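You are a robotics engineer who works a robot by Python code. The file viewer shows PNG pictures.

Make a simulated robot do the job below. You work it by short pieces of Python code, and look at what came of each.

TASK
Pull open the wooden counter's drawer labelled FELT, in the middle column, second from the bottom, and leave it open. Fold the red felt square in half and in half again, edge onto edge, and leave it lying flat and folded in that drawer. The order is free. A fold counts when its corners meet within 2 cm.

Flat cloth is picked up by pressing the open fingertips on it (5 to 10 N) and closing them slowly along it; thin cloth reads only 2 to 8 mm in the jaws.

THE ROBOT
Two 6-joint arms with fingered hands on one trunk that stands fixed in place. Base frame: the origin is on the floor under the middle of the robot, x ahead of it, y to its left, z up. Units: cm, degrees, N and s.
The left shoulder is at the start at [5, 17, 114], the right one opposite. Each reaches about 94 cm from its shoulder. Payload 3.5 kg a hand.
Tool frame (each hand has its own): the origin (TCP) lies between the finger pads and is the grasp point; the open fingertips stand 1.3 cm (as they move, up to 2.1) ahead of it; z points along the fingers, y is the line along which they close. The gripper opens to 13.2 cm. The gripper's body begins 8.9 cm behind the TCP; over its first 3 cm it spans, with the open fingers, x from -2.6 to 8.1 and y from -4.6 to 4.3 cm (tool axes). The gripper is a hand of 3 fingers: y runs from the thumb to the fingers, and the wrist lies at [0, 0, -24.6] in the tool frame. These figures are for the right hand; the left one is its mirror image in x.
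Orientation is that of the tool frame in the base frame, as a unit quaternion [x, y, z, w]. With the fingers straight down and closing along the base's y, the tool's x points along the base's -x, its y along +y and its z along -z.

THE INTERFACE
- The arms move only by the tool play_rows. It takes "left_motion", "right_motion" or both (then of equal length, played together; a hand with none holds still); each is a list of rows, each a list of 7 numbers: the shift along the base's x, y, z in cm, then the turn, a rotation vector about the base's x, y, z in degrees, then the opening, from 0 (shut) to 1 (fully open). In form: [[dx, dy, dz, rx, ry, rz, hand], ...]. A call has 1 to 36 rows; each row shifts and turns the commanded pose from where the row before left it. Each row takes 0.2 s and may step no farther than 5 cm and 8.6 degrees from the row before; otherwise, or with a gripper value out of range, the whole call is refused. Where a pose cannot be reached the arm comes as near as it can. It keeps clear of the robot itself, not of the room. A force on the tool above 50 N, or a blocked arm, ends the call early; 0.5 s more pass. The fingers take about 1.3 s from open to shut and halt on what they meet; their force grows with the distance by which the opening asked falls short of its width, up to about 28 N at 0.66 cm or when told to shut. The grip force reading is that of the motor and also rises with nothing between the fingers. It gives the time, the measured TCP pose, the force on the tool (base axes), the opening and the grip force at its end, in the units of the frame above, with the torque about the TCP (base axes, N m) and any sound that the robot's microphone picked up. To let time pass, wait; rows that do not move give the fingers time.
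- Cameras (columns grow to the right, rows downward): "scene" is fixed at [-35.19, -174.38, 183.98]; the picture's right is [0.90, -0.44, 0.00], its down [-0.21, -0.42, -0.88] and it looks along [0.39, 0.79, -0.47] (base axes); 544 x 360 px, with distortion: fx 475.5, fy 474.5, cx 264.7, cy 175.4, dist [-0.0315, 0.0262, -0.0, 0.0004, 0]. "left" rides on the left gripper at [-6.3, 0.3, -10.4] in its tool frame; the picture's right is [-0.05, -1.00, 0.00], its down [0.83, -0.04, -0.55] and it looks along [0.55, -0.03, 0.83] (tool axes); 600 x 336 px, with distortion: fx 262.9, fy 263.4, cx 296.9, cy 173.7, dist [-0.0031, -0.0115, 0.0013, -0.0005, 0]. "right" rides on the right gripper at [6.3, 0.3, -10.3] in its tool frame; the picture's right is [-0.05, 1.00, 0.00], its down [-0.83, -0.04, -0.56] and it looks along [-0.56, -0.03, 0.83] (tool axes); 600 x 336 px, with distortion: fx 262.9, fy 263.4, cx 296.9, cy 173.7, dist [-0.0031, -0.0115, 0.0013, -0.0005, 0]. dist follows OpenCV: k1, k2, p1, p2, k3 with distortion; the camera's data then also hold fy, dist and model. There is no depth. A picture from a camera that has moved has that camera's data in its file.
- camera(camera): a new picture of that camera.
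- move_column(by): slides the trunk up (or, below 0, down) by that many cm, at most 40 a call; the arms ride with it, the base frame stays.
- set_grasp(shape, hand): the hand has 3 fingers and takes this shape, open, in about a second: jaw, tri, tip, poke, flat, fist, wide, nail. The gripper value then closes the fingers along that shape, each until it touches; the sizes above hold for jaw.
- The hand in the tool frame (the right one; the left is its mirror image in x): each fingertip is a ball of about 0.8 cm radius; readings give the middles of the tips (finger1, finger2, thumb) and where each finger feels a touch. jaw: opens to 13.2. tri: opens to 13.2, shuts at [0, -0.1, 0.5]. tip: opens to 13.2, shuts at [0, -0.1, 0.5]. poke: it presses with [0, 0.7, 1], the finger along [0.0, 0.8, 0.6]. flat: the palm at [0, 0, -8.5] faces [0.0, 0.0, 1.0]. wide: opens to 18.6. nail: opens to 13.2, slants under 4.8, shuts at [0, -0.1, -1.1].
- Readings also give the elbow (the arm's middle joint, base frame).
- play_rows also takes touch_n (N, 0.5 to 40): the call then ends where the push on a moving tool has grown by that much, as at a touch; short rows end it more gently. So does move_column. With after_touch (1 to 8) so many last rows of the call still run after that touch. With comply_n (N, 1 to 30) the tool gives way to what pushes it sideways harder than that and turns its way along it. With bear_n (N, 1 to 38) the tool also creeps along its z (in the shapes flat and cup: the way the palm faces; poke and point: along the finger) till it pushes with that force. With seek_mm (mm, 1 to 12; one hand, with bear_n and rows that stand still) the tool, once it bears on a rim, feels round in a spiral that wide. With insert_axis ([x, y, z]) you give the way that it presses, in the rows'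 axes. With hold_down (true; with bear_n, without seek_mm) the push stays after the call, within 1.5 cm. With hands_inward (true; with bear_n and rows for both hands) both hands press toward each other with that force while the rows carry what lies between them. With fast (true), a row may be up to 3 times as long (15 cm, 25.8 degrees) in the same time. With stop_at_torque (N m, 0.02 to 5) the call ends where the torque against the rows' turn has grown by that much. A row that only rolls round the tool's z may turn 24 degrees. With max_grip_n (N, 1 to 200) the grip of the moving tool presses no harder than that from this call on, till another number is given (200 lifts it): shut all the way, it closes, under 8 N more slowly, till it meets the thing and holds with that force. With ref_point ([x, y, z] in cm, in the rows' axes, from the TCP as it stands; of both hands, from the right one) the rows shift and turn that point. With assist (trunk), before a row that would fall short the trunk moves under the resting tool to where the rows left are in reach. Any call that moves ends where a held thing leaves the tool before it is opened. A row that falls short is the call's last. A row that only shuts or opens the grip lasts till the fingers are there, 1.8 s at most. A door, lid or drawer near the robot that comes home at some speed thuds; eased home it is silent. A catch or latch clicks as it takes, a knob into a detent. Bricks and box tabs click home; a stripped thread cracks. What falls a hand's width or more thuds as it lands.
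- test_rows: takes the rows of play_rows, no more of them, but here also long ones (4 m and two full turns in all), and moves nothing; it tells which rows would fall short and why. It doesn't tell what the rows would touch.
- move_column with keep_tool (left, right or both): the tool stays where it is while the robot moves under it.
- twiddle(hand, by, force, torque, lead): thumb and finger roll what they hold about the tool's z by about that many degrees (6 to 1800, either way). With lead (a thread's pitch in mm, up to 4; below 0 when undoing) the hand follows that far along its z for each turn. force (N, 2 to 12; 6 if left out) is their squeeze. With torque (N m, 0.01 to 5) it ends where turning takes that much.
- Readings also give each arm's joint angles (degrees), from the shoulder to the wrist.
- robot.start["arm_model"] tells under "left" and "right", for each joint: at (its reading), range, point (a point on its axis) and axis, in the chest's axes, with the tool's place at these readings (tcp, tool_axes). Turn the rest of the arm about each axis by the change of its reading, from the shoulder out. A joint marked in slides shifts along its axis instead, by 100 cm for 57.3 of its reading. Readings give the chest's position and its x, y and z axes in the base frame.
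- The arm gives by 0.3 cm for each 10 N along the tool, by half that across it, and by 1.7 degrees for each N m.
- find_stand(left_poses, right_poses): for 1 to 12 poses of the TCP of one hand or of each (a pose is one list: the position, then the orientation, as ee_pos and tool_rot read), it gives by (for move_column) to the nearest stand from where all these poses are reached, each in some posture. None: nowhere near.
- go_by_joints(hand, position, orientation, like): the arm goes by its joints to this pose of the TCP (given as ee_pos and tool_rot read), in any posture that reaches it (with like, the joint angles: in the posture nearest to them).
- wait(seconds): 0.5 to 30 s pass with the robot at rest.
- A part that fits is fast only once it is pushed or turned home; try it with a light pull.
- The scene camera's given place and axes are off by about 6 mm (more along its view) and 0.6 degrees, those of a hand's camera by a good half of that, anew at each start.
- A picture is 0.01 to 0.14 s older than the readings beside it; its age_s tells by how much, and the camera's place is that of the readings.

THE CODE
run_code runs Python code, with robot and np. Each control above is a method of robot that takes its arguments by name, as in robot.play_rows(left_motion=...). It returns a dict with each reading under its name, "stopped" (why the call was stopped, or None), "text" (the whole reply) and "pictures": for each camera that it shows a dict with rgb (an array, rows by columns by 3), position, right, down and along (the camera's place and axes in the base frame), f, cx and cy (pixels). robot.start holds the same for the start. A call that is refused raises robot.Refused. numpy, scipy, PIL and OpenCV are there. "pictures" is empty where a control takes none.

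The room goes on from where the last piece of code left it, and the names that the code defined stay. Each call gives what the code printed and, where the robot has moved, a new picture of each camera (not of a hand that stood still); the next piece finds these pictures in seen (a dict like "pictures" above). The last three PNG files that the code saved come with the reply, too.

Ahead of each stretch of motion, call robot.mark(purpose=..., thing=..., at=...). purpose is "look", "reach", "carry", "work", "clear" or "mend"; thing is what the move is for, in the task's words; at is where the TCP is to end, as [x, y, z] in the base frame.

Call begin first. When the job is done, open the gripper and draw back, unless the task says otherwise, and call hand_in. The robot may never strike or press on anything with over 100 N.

Request:
begin()

```text
The code runs in /workdir/runs/start0.
clock: 0.0
left_ee_pos: [61.62, 26.47, 107.64]
left_tool_rot: [0.0, 1.0, 0.0, -0.001]
left_contact_force: [0.6, 0.9, 0.5]
left_ft_torque: [0.03, 0.02, 0.0]
left_opening: 13.19
left_grasp_force: 0.1
left_shape: jaw
left_fingertips: [[-1.18, 7.43, 0.5], [1.14, 7.38, 0.53], [-0.01, -7.56, 0.44]]
left_joint angles: [9.5, 107.9, 0.0, 10.4, 0.0, -107.9, 80.5]
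left_elbow: [52.07, 25.02, 129.59]
right_ee_pos: [51.43, -21.88, 105.07]
right_tool_rot: [0.0, 1.0, 0.0, -0.002]
right_contact_force: [-0.3, 0.2, 0.6]
right_ft_torque: [0.0, 0.01, 0.01]
right_opening: 13.18
right_grasp_force: 0.0
right_shape: jaw
right_fingertips: [[1.26, 7.42, 0.48], [-1.18, 7.33, 0.48], [-0.07, -7.52, 0.43]]
right_joint angles: [6.0, 108.7, 0.0, 4.1, 0.0, -108.8, -96.0]
right_elbow: [41.66, -20.82, 126.69]
trunk travel left (down, up): [-62.5, 8.5]
chest position: [0.1, 0.06, 113.88]
chest axes: [[1.0, 0.0, -0.0009], [0.0, 1.0, -0.0001], [0.0009, 0.0001, 1.0]]
at 0 s; pictures: scene, right, left
```

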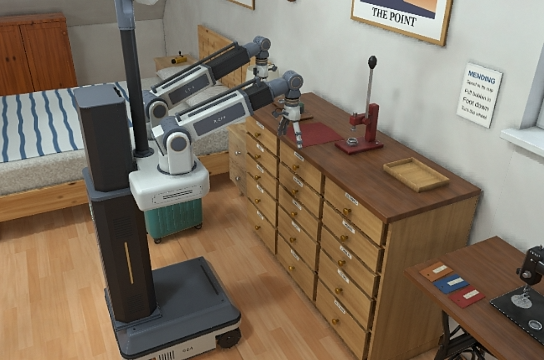

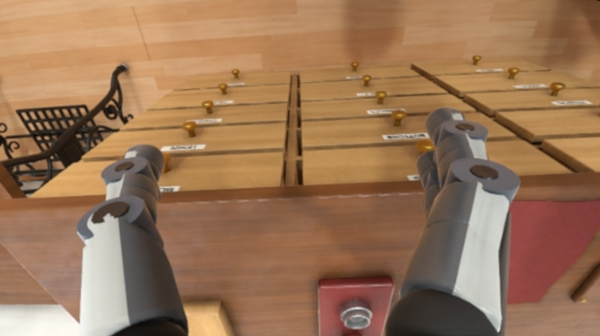

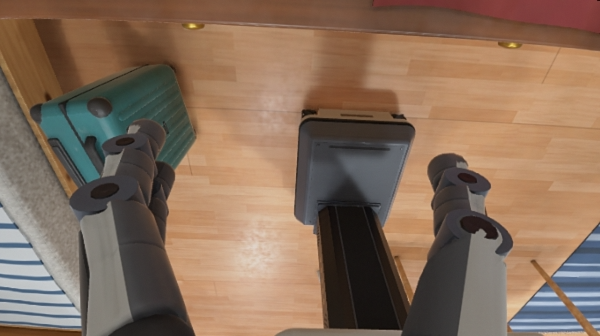

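```python
import numpy as np, cv2, json
from PIL import Image
st=robot.start
print(st.keys())
for k,v in st['pictures'].items():
    print(k,{a:(b if a!='rgb' else b.shape) for a,b in v.items()})
print(st['arm_model'])
print(st['text'])
def save(p,name,sc=3,box=None):
    im=Image.fromarray(p['rgb'].astype(np.uint8))
    if box: im=im.crop(box)
    im=im.resize((int(im.width*sc),int(im.height*sc)),Image.BICUBIC); im.save(name)
P0=st['pictures']
save(P0['scene'],'s.png',5,(210,40,490,360))
save(P0['right'],'r.png',3)
save(P0['left'],'l.png',3)
```

```text
dict_keys(['stopped', 'text', 'clock', 'left_ee_pos', 'left_tool_rot', 'left_contact_force', 'left_ft_torque', 'left_opening', 'left_grasp_force', 'left_shape', 'left_fingertips', 'left_joint angles', 'left_elbow', 'right_ee_pos', 'right_tool_rot', 'right_contact_force', 'right_ft_torque', 'right_opening', 'right_grasp_force', 'right_shape', 'right_fingertips', 'right_joint angles', 'right_elbow', 'trunk travel left (down, up)', 'chest position', 'chest axes', 'pictures', 'arm_model'])
scene {'position': array([ -35.19, -174.38,  183.98]), 'right': array([ 0.897 , -0.4421,  0.    ]), 'down': array([-0.2077, -0.4215, -0.8827]), 'along': array([ 0.3902,  0.7918, -0.4699]), 'f': 475.5, 'cx': 264.7, 'cy': 175.4, 'fy': 474.5, 'dist': array([-0.0315,  0.0262, -0.    ,  0.0004,  0.    ]), 'model': 'radial', 'age_s': 0.039, 'rgb': (360, 544, 3)}
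right {'position': array([ 45.12, -21.56, 115.4 ]), 'right': array([0.0532, 0.9986, 0.0013]), 'down': array([ 0.8308, -0.045 ,  0.5549]), 'along': array([ 0.5541, -0.0284, -0.832 ]), 'f': 262.9, 'cx': 296.9, 'cy': 173.7, 'fy': 263.4, 'dist': array([-0.0031, -0.0115,  0.0013, -0.0005,  0.    ]), 'model': 'radial', 'age_s': 0.042, 'rgb': (336, 600, 3)}
left {'position': array([ 67.98,  26.74, 118.03]), 'right': array([ 5.240e-02, -9.986e-01,  7.000e-04]), 'down': array([-0.8312, -0.0432,  0.5544]), 'along': array([-0.5535, -0.0296, -0.8323]), 'f': 262.9, 'cx': 296.9, 'cy': 173.7, 'fy': 263.4, 'dist': array([-0.0031, -0.0115,  0.0013, -0.0005,  0.    ]), 'model': 'radial', 'age_s': 0.041, 'rgb': (336, 600, 3)}
{'left': {'at': [9.51, 107.86, 0.0, 10.42, 0.0, -107.86, 80.49], 'range': [[-107.0, 107.0], [38.0, 138.0], [0.0, 0.0], [0.0, 16.0], [-164.0, 164.0], [-115.0, 115.0], [-172.0, 172.0]], 'point': [[4.9, 16.99, -12.92], [4.89, 16.99, 0.08], [33.05, 21.71, 9.31], [52.0, 24.88, 15.52], [52.0, 24.88, 15.52], [61.38, 26.45, 18.59], [61.39, 26.45, 12.09]], 'axis': [[-0.0009, -0.0001, 1.0], [0.1651, -0.9863, 0.0001], [0.0, 0.0, 0.0], [0.9385, 0.1572, 0.3075], [-0.9385, -0.1572, -0.3075], [0.1652, -0.9863, 0.0], [-0.0009, -0.0001, 1.0]], 'slides': [False, False, False, True, False, False, False], 'tcp': [61.41, 26.46, -6.04], 'tool_axes': [[-1.0, 0.0, -0.0009], [0.0, 1.0, 0.0001], [0.0009, 0.0001, -1.0]]}, 'right': {'at': [6.01, 108.75, 0.0, 4.12, 0.0, -108.75, -96.02], 'range': [[-107.0, 107.0], [38.0, 138.0], [0.0, 0.0], [0.0, 16.0], [-164.0, 164.0], [-115.0, 115.0], [-172.0, 172.0]], 'point': [[4.9, -17.01, -12.92], [4.89, -17.01, 0.08], [33.13, -19.98, 9.75], [41.79, -20.9, 12.71], [41.79, -20.9, 12.71], [51.21, -21.89, 15.94], [51.21, -21.89, 9.44]], 'axis': [[0.0009, 0.0001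, -1.0], [-0.1047, -0.9945, -0.0002], [0.0, 0.0, 0.0], [0.9414, -0.0992, 0.3223], [0.9414, -0.0992, 0.3223], [-0.1048, -0.9945, -0.0001], [0.0009, 0.0, -1.0]], 'slides': [False, False, False, True, False, False, False], 'tcp': [51.23, -21.89, -8.7], 'tool_axes': [[-1.0, 0.0, -0.0009], [0.0, 1.0, 0.0], [0.0009, 0.0, -1.0]]}}
clock: 0.0
left_ee_pos: [61.62, 26.47, 107.64]
left_tool_rot: [0.0, 1.0, 0.0, -0.001]
left_contact_force: [0.6, 0.9, 0.5]
left_ft_torque: [0.03, 0.02, 0.0]
left_opening: 13.19
left_grasp_force: 0.1
left_shape: jaw
left_fingertips: [[-1.18, 7.43, 0.5], [1.14, 7.38, 0.53], [-0.01, -7.56, 0.44]]
left_joint angles: [9.5, 107.9, 0.0, 10.4, 0.0, -107.9, 80.5]
left_elbow: [52.07, 25.02, 129.59]
right_ee_pos: [51.43, -21.88, 105.07]
right_tool_rot: [0.0, 1.0, 0.0, -0.002]
right_contact_force: [-0.3, 0.2, 0.6]
right_ft_torque: [0.0, 0.01, 0.01]
right_opening: 13.18
right_grasp_force: 0.0
right_shape: jaw
right_fingertips: [[1.26, 7.42, 0.48], [-1.18, 7.33, 0.48], [-0.07, -7.52, 0.43]]
right_joint angles: [6.0, 108.7, 0.0, 4.1, 0.0, -108.8, -96.0]
right_elbow: [41.66, -20.82, 126.69]
trunk travel left (down, up): [-62.5, 8.5]
chest position: [0.1, 0.06, 113.88]
chest axes: [[1.0, 0.0, -0.0009], [0.0, 1.0, -0.0001], [0.0009, 0.0001, 1.0]]
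at 0 s; pictures: s.png, r.png, l.png
```

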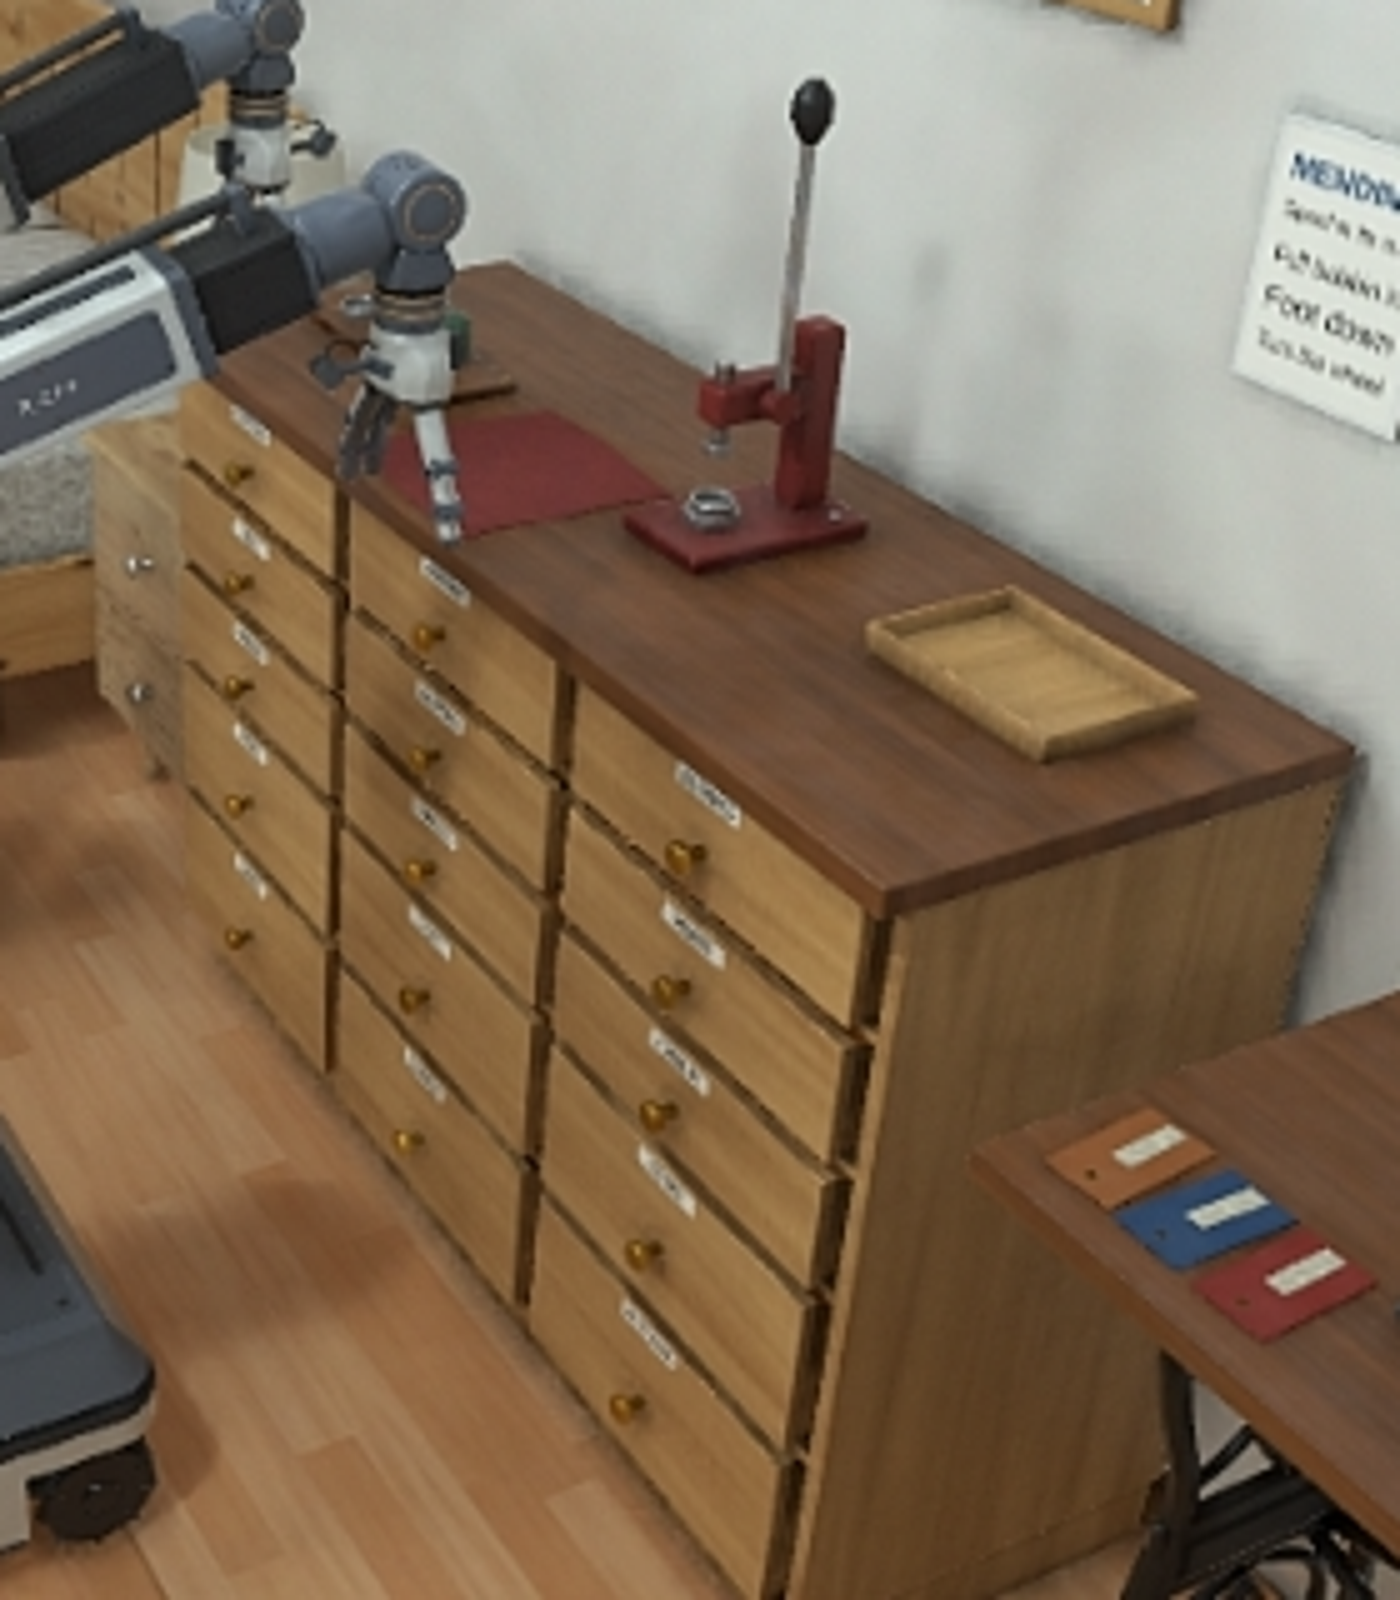

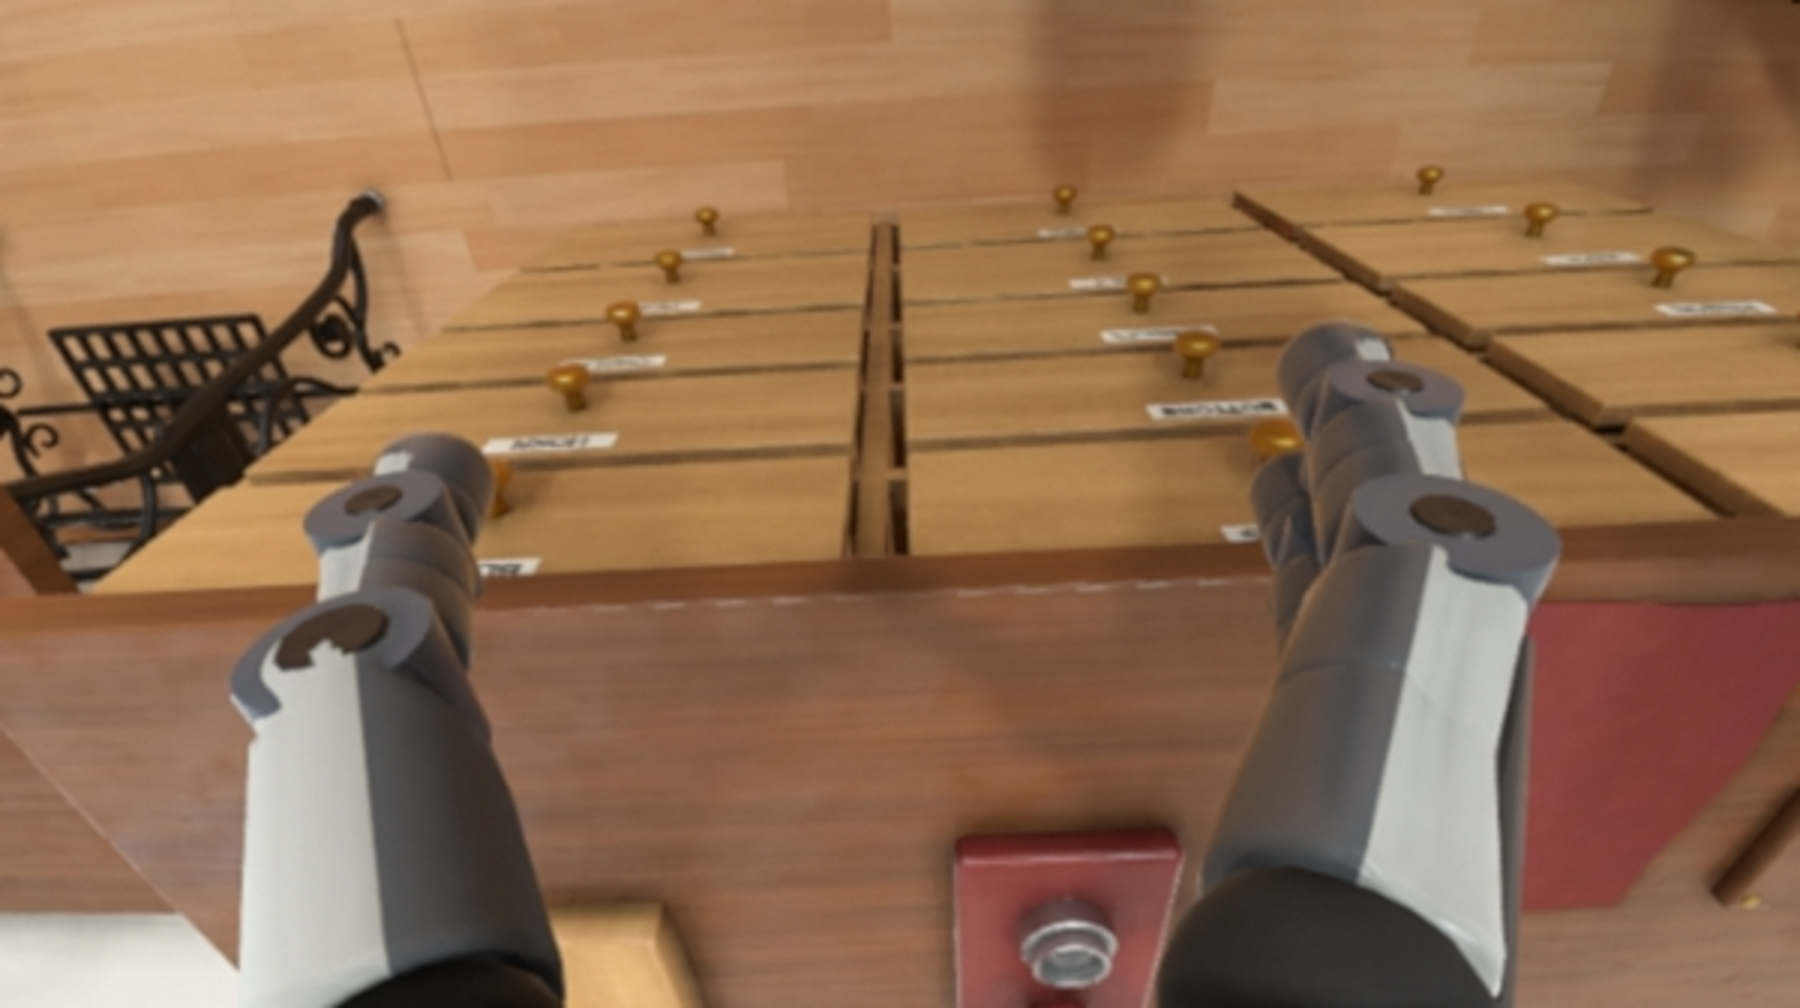

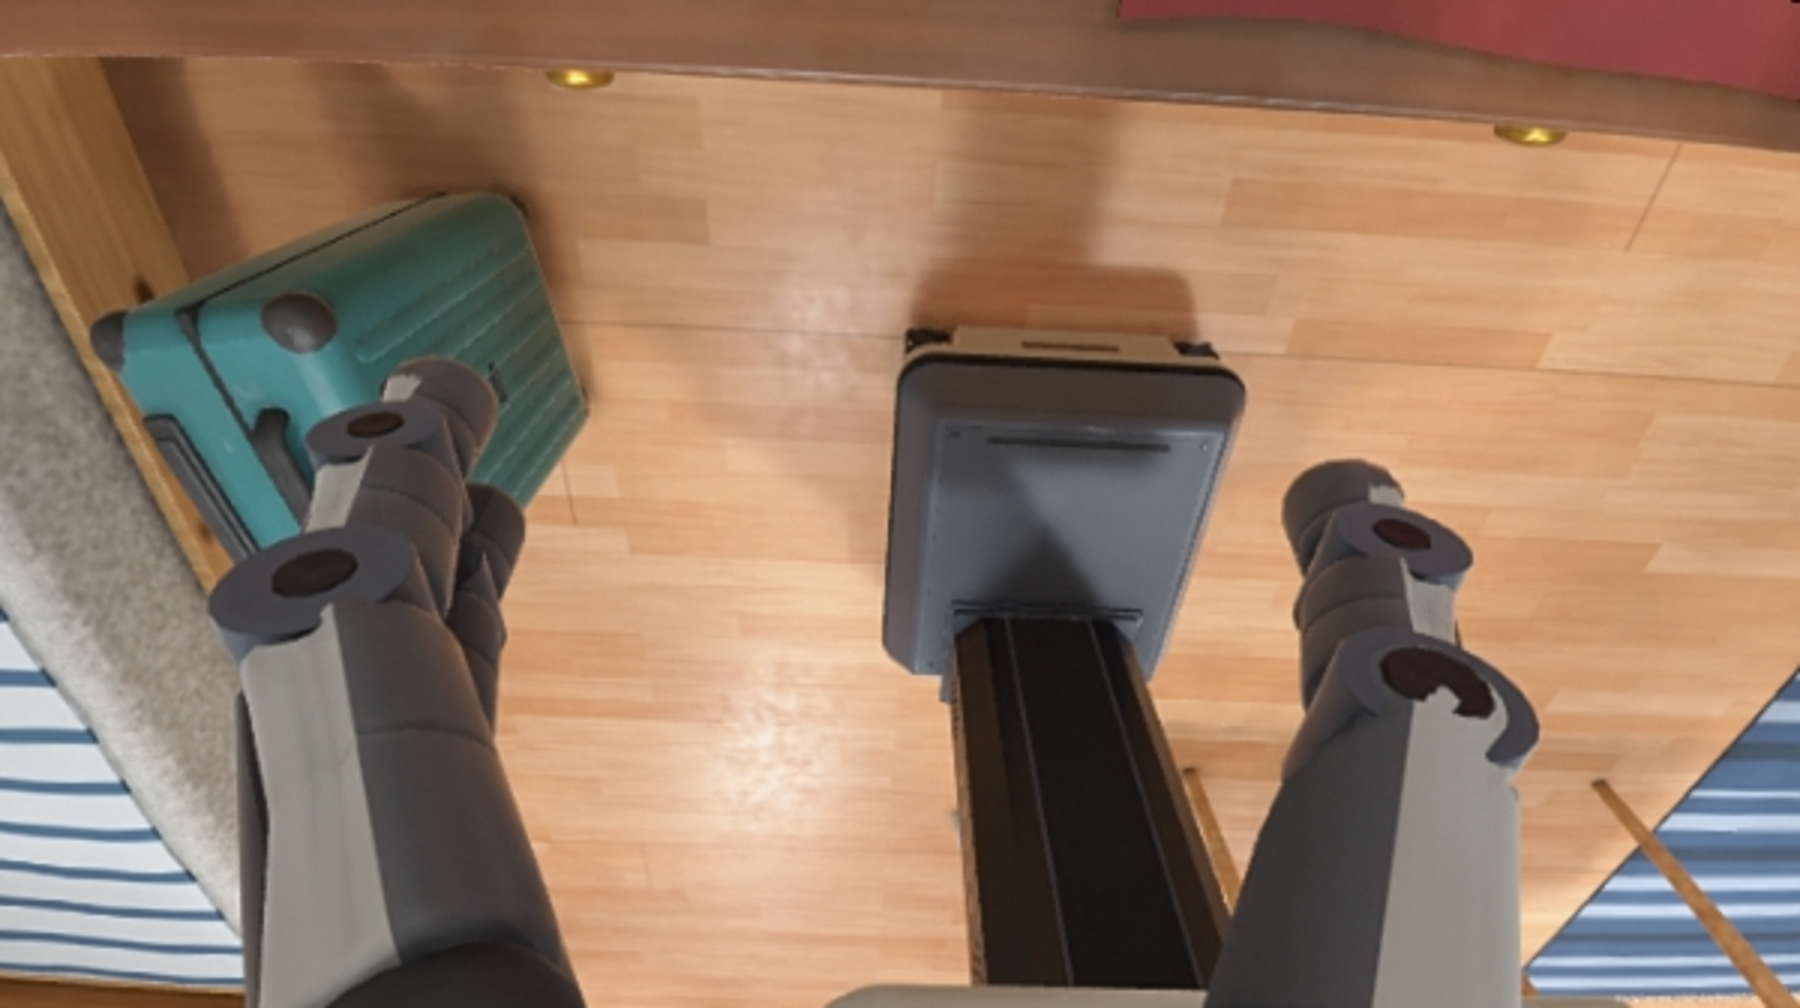

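```python
from scipy.spatial.transform import Rotation as R
def Kd(p): return np.array([[p['f'],0,p['cx']],[0,p.get('fy',p['f']),p['cy']],[0,0,1]]),np.array(p.get('dist',[0]*5),float)
def ray(p,u,v):
    K,d=Kd(p)
    x,y=cv2.undistortPoints(np.array([[[u,v]]],float),K,d)[0,0]
    r=x*np.array(p['right'])+y*np.array(p['down'])+np.array(p['along'])
    return np.array(p['position'],float),r/np.linalg.norm(r)
def onz(p,u,v,z):
    o,r=ray(p,u,v); return o+r*(z-o[2])/r[2]
def onx(p,u,v,x):
    o,r=ray(p,u,v); return o+r*(x-o[0])/r[0]
def proj(p,X):
    K,d=Kd(p); X=np.atleast_2d(np.array(X,float))-np.array(p['position'])
    M=np.array([p['right'],p['down'],p['along']]); c=X@M.T
    return cv2.projectPoints(c,np.zeros(3),np.zeros(3),K,d)[0][:,0]
def tri(*obs):
    A=np.zeros((3,3));b=np.zeros(3);rs=[]
    for p,u,v in obs:
        o,r=ray(p,u,v);M=np.eye(3)-np.outer(r,r);A+=M;b+=M@o;rs.append((o,M))
    X=np.linalg.solve(A,b)
    return X.round(2),[round(float(np.linalg.norm(M@(X-o))),2) for o,M in rs]
S,Rr,L=P0['scene'],P0['right'],P0['left']
def sc(u,v): return (S,210+(u+.5)/5-.5,40+(v+.5)/5-.5)
def rr(u,v): return (Rr,(u+.5)/3-.5,(v+.5)/3-.5)
def ll(u,v): return (L,(u+.5)/3-.5,(v+.5)/3-.5)
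print('mid col')
print(tri(sc(425,636),rr(1278,438),ll(1530,132)))
print(tri(sc(422,757),rr(1197,346)))
print(tri(sc(416,870),rr(1143,284)))
print(tri(sc(411,998),rr(1101,235)))
print(tri(sc(404,1140),rr(1065,194)))
print('right col')
print(tri(sc(666,990),rr(568,378)))
print(tri(sc(653,1114),rr(622,313)))
print(tri(sc(639,1252),rr(668,260)))
print(tri(sc(623,1407),rr(706,215)))
print('left col')
print(tri(sc(234,474),ll(580,77)))
print(tri(sc(234,686),rr(1672,260)))
print(tri(sc(234,803),rr(1541,213)))
print(tri(sc(234,937),rr(1430,175)))
print('press base')
print(tri(sc(625,513),rr(1180,850)))
print(tri(sc(695,558),rr(958,860)))
print('felt')
print(tri(sc(672,494),rr(1400,920)))
print(tri(sc(550,410),rr(1620,903)))
for z in (84,86,88,90):
    print(z,[onz(*sc(*q),z).round(1) for q in [(885,892),(1355,748),(510,262),(215,362),(672,494),(550,410),(462,535)]])
    print('  r',[onz(*rr(*q),z).round(1) for q in [(550,612),(1250,580),(1620,903),(1530,603),(1799,603)]])
    print('  l',[onz(*ll(*q),z).round(1) for q in [(300,58),(1000,92),(1700,145),(1120,20),(1799,98)]])
```

```text
mid col
(array([65.02, -1.98, 80.99]), [1.54, 1.46, 0.88])
(array([63.55, -4.59, 71.15]), [0.42, 0.42])
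(array([63.68, -4.25, 58.23]), [0.26, 0.26])
(array([63.99, -3.74, 42.51]), [0.17, 0.17])
(array([64.01, -3.5 , 24.14]), [0.03, 0.03])
right col
(array([ 64.87, -43.5 ,  68.35]), [0.56, 0.56])
(array([ 64.79, -43.61,  55.62]), [0.42, 0.42])
(array([ 64.82, -43.62,  40.3 ]), [0.3, 0.3])
(array([ 64.77, -43.66,  21.69]), [0.19, 0.19])
left col
(array([64.83, 38.49, 83.71]), [0.07, 0.07])
(array([61.72, 31.11, 61.99]), [0.62, 0.62])
(array([62.43, 33.1 , 45.99]), [0.52, 0.52])
(array([62.95, 34.65, 26.76]), [0.49, 0.49])
press base
(array([81.38, -9.13, 93.46]), [1.51, 1.51])
(array([ 81.48, -20.04,  93.5 ]), [1.48, 1.48])
felt
(array([103.56,  13.02,  83.72]), [0.18, 0.18])
(array([91.61, 19.26, 91.48]), [1.65, 1.65])
84 [array([ 74.4, -57.8,  84. ]), array([124.8, -57.9,  84. ]), array([128.6,  87. ,  84. ]), array([77.1, 69.8, 84. ]), array([103.5,  12.8,  84. ]), array([104.7,  38.8,  84. ]), array([78.4, 13.6, 84. ])]
  r [array([ 70.6, -40.6,  84. ]), array([70.5, -4.8, 84. ]), array([101.9,  28.3,  84. ]), array([72.8, 10.2, 84. ]), array([73.7, 25.1, 84. ])]
  l [array([65.1, 48.8, 84. ]), array([65.2, 22.4, 84. ]), array([65.2, -6. , 84. ]), array([67.8, 18.3, 84. ]), array([67.3, -9.2, 84. ])]
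86 [array([ 72.2, -60.2,  86. ]), array([121.6, -60.2,  86. ]), array([125.3,  81.7,  86. ]), array([74.8, 64.9, 86. ]), array([100.7,   9.1,  86. ]), array([101.9,  34.6,  86. ]), array([76.2,  9.8, 86. ])]
  r [array([ 69. , -39.4,  86. ]), array([68.9, -5.8, 86. ]), array([98.2, 25.2, 86. ]), array([71. ,  8.1, 86. ]), array([71.9, 22.2, 86. ])]
  l [array([65.3, 47.5, 86. ]), array([65.4, 22.7, 86. ]), array([65.4, -4. , 86. ]), array([67.8, 18.8, 86. ]), array([67.4, -7.1, 86. ])]
88 [array([ 70. , -62.5,  88. ]), array([118.4, -62.5,  88. ]), array([122. ,  76.5,  88. ]), array([72.6, 60. , 88. ]), array([97.9,  5.3, 88. ]), array([99.1, 30.3, 88. ]), array([73.9,  6.1, 88. ])]
  r [array([ 67.4, -38.2,  88. ]), array([67.3, -6.9, 88. ]), array([94.6, 22. , 88. ]), array([69.3,  6.1, 88. ]), array([70. , 19.2, 88. ])]
  l [array([65.5, 46.2, 88. ]), array([65.6, 22.9, 88. ]), array([65.6, -2.1, 88. ]), array([67.8, 19.3, 88. ]), array([67.4, -5. , 88. ])]
90 [array([ 67.8, -64.8,  90. ]), array([115.2, -64.8,  90. ]), array([118.8,  71.3,  90. ]), array([70.3, 55.1, 90. ]), array([95.1,  1.6, 90. ]), array([96.3, 26. , 90. ]), array([71.6,  2.3, 90. ])]
  r [array([ 65.8, -36.9,  90. ]), array([65.6, -8. , 90. ]), array([91. , 18.8, 90. ]), array([67.5,  4.1, 90. ]), array([68.2, 16.2, 90. ])]
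  l [array([65.6, 44.9, 90. ]), array([65.7, 23.2, 90. ]), array([65.7, -0.2, 90. ]), array([67.8, 19.8, 90. ]), array([67.4, -2.9, 90. ])]
at 0 s; pictures: none, as the robot has not moved
```

```python
def avg(cam,n=4):
    ps=[robot.camera(camera=cam)['pictures'][cam] for _ in range(n)]
    p=dict(ps[-1]); p['rgb']=np.mean([q['rgb'].astype(float) for q in ps],0).round().astype(np.uint8); return p
S=avg('scene');Rr=avg('right');L=avg('left')
from PIL import ImageDraw
def zoom(p,name,box,sc=8,pts=None,grid=10,gain=1.0):
    a=np.clip(p['rgb'].astype(float)*gain,0,255).astype(np.uint8)
    im=Image.fromarray(a).crop(box); im=im.resize((im.width*sc,im.height*sc),Image.BICUBIC)
    d=ImageDraw.Draw(im)
    if grid:
        for u in range((box[0]//grid+1)*grid,box[2],grid):
            X=(u-box[0]+.5)*sc; d.line([X,0,X,8],fill=(0,255,255)); d.text((X+2,8),str(u),fill=(0,255,255))
        for v in range((box[1]//grid+1)*grid,box[3],grid):
            Y=(v-box[1]+.5)*sc; d.line([0,Y,8,Y],fill=(0,255,255)); d.text((10,Y-5),str(v),fill=(0,255,255))
    if pts is not None:
        for u,v in pts:
            X=(u-box[0]+.5)*sc;Y=(v-box[1]+.5)*sc; d.ellipse([X-3,Y-3,X+3,Y+3],outline=(0,255,0))
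    im.save(name)
def tipsw(r,h):
    Rm=R.from_quat(r[h+'_tool_rot']).as_matrix(); return np.array(r[h+'_ee_pos'])+np.array(r[h+'_fingertips'])@Rm.T
zoom(S,'a.png',(240,60,400,170),10,pts=proj(S,np.vstack([tipsw(st,'right'),tipsw(st,'left')])),gain=1.3)
zoom(S,'b.png',(235,115,400,360),6,gain=1.2)
zoom(Rr,'c.png',(300,30,600,336),5,pts=proj(Rr,tipsw(st,'right')))
```

```text
at 0 s; pictures: a.png, b.png, c.png
```

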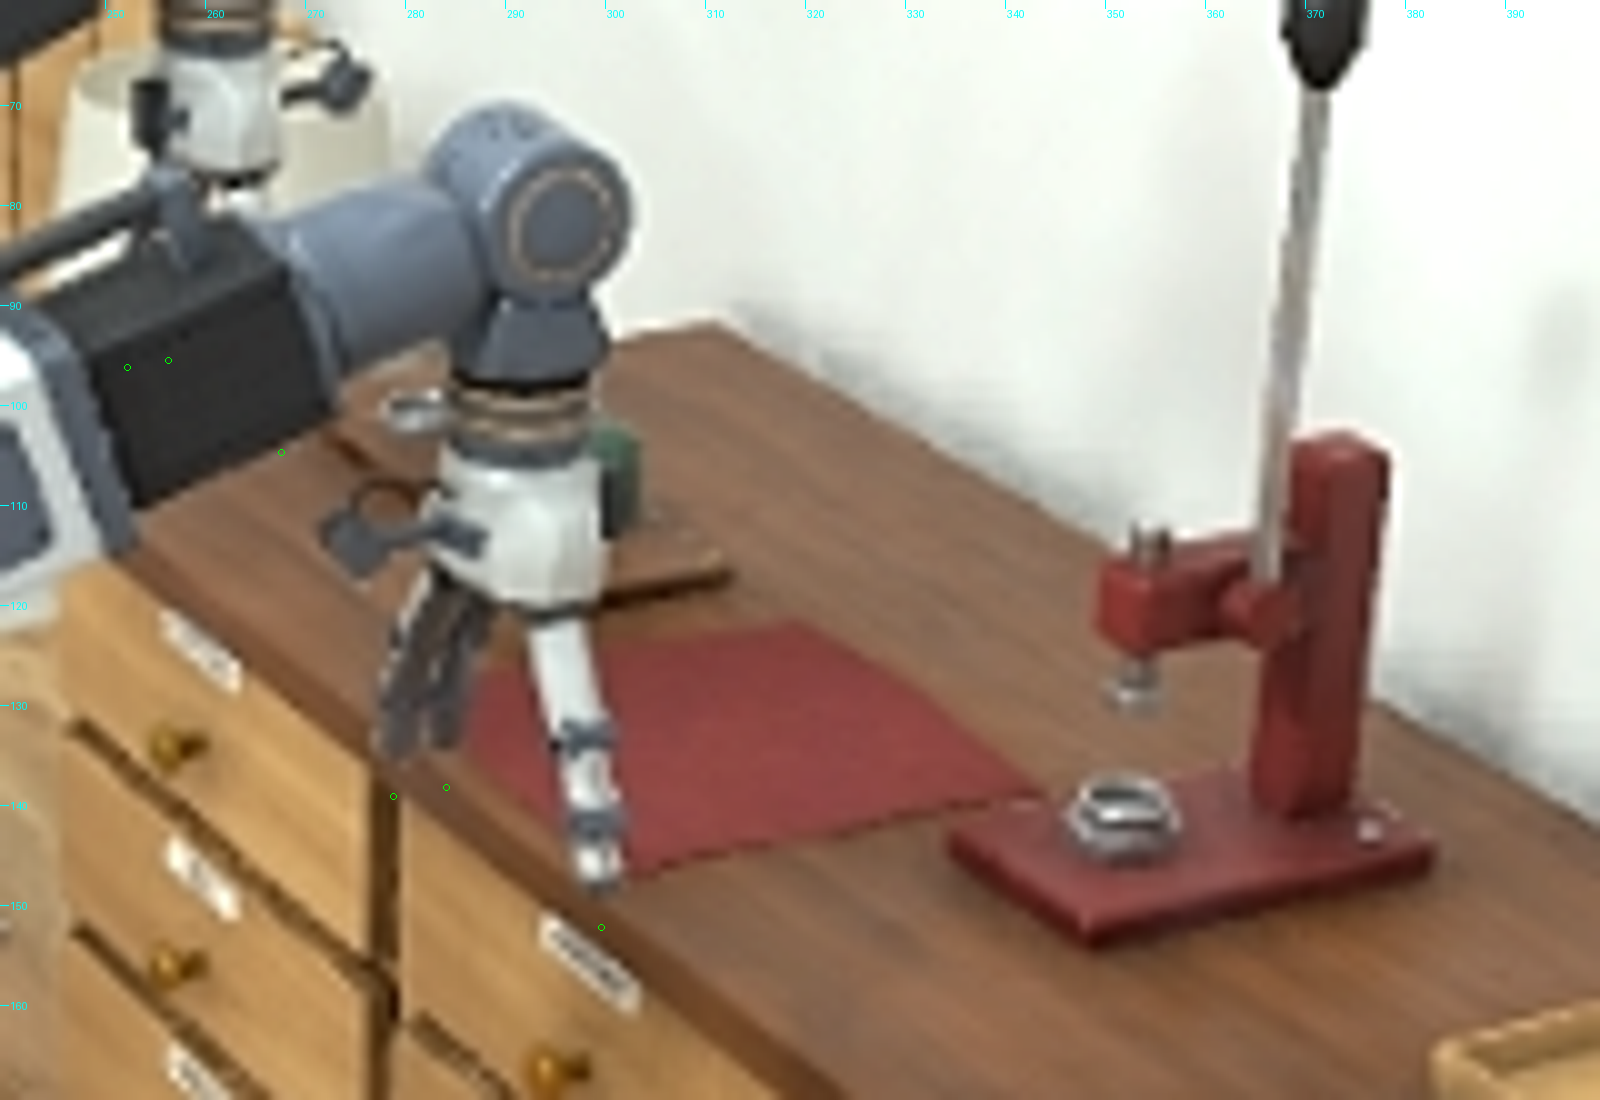

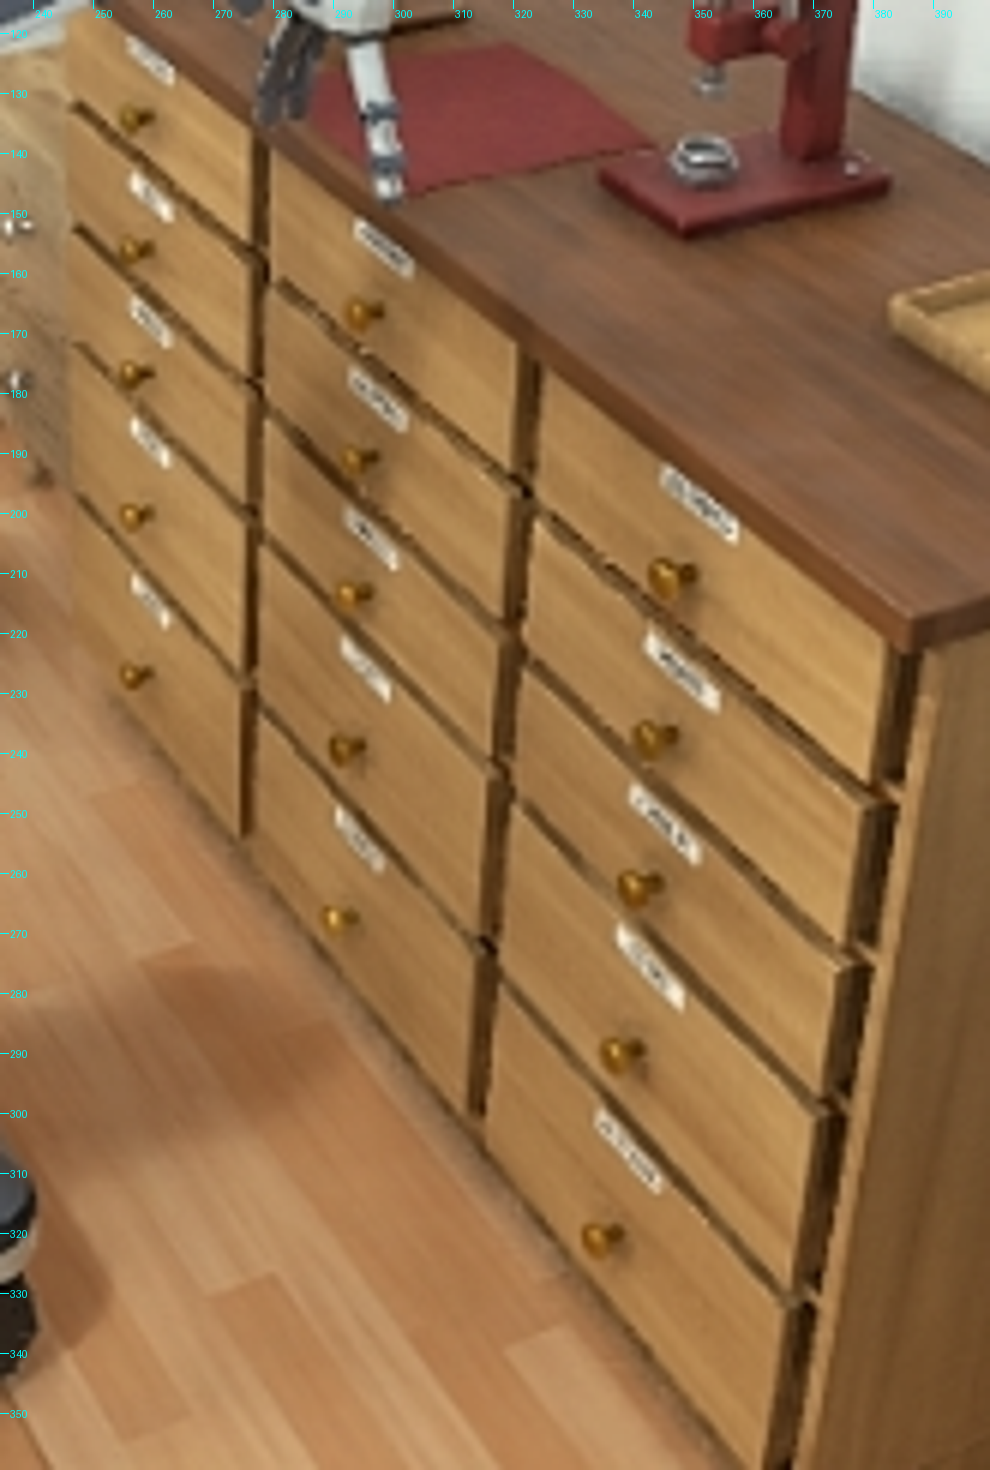

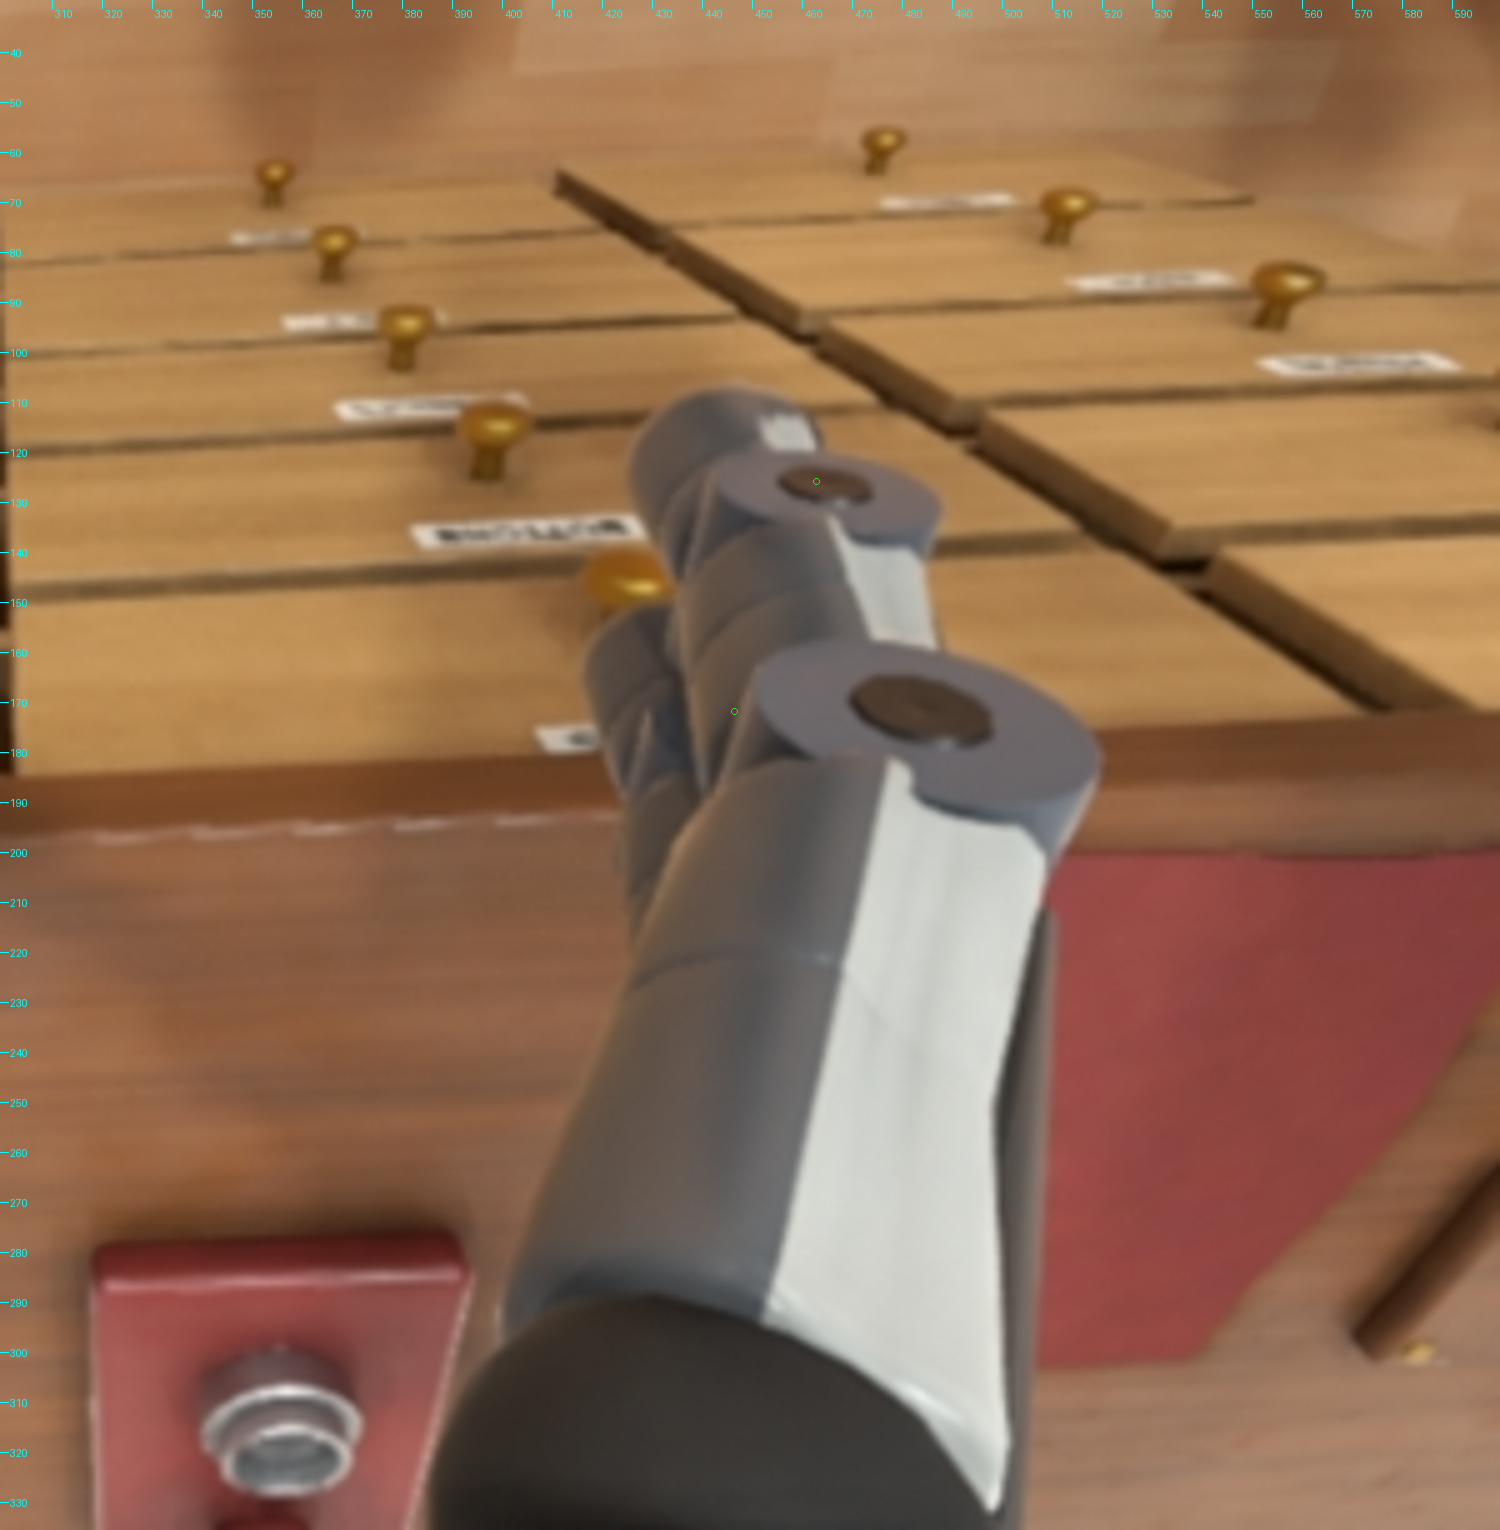

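```python
print(proj(Rr,tipsw(st,'right')),proj(L,tipsw(st,'left')))
zoom(Rr,'a.png',(0,30,300,336),5,pts=proj(Rr,tipsw(st,'right')))
zoom(L,'b.png',(0,0,600,200),3,pts=proj(L,tipsw(st,'left')))
zoom(S,'c.png',(60,0,320,200),6,gain=1.3)
```

```text
[[462.73745427 125.84522763]
 [446.373209   171.87517929]
 [141.94105549 167.22126065]] [[130.76733932 128.12183573]
 [145.76015383 171.28958779]
 [450.45431576 165.85333321]]
at 0 s; pictures: a.png, b.png, c.png
```

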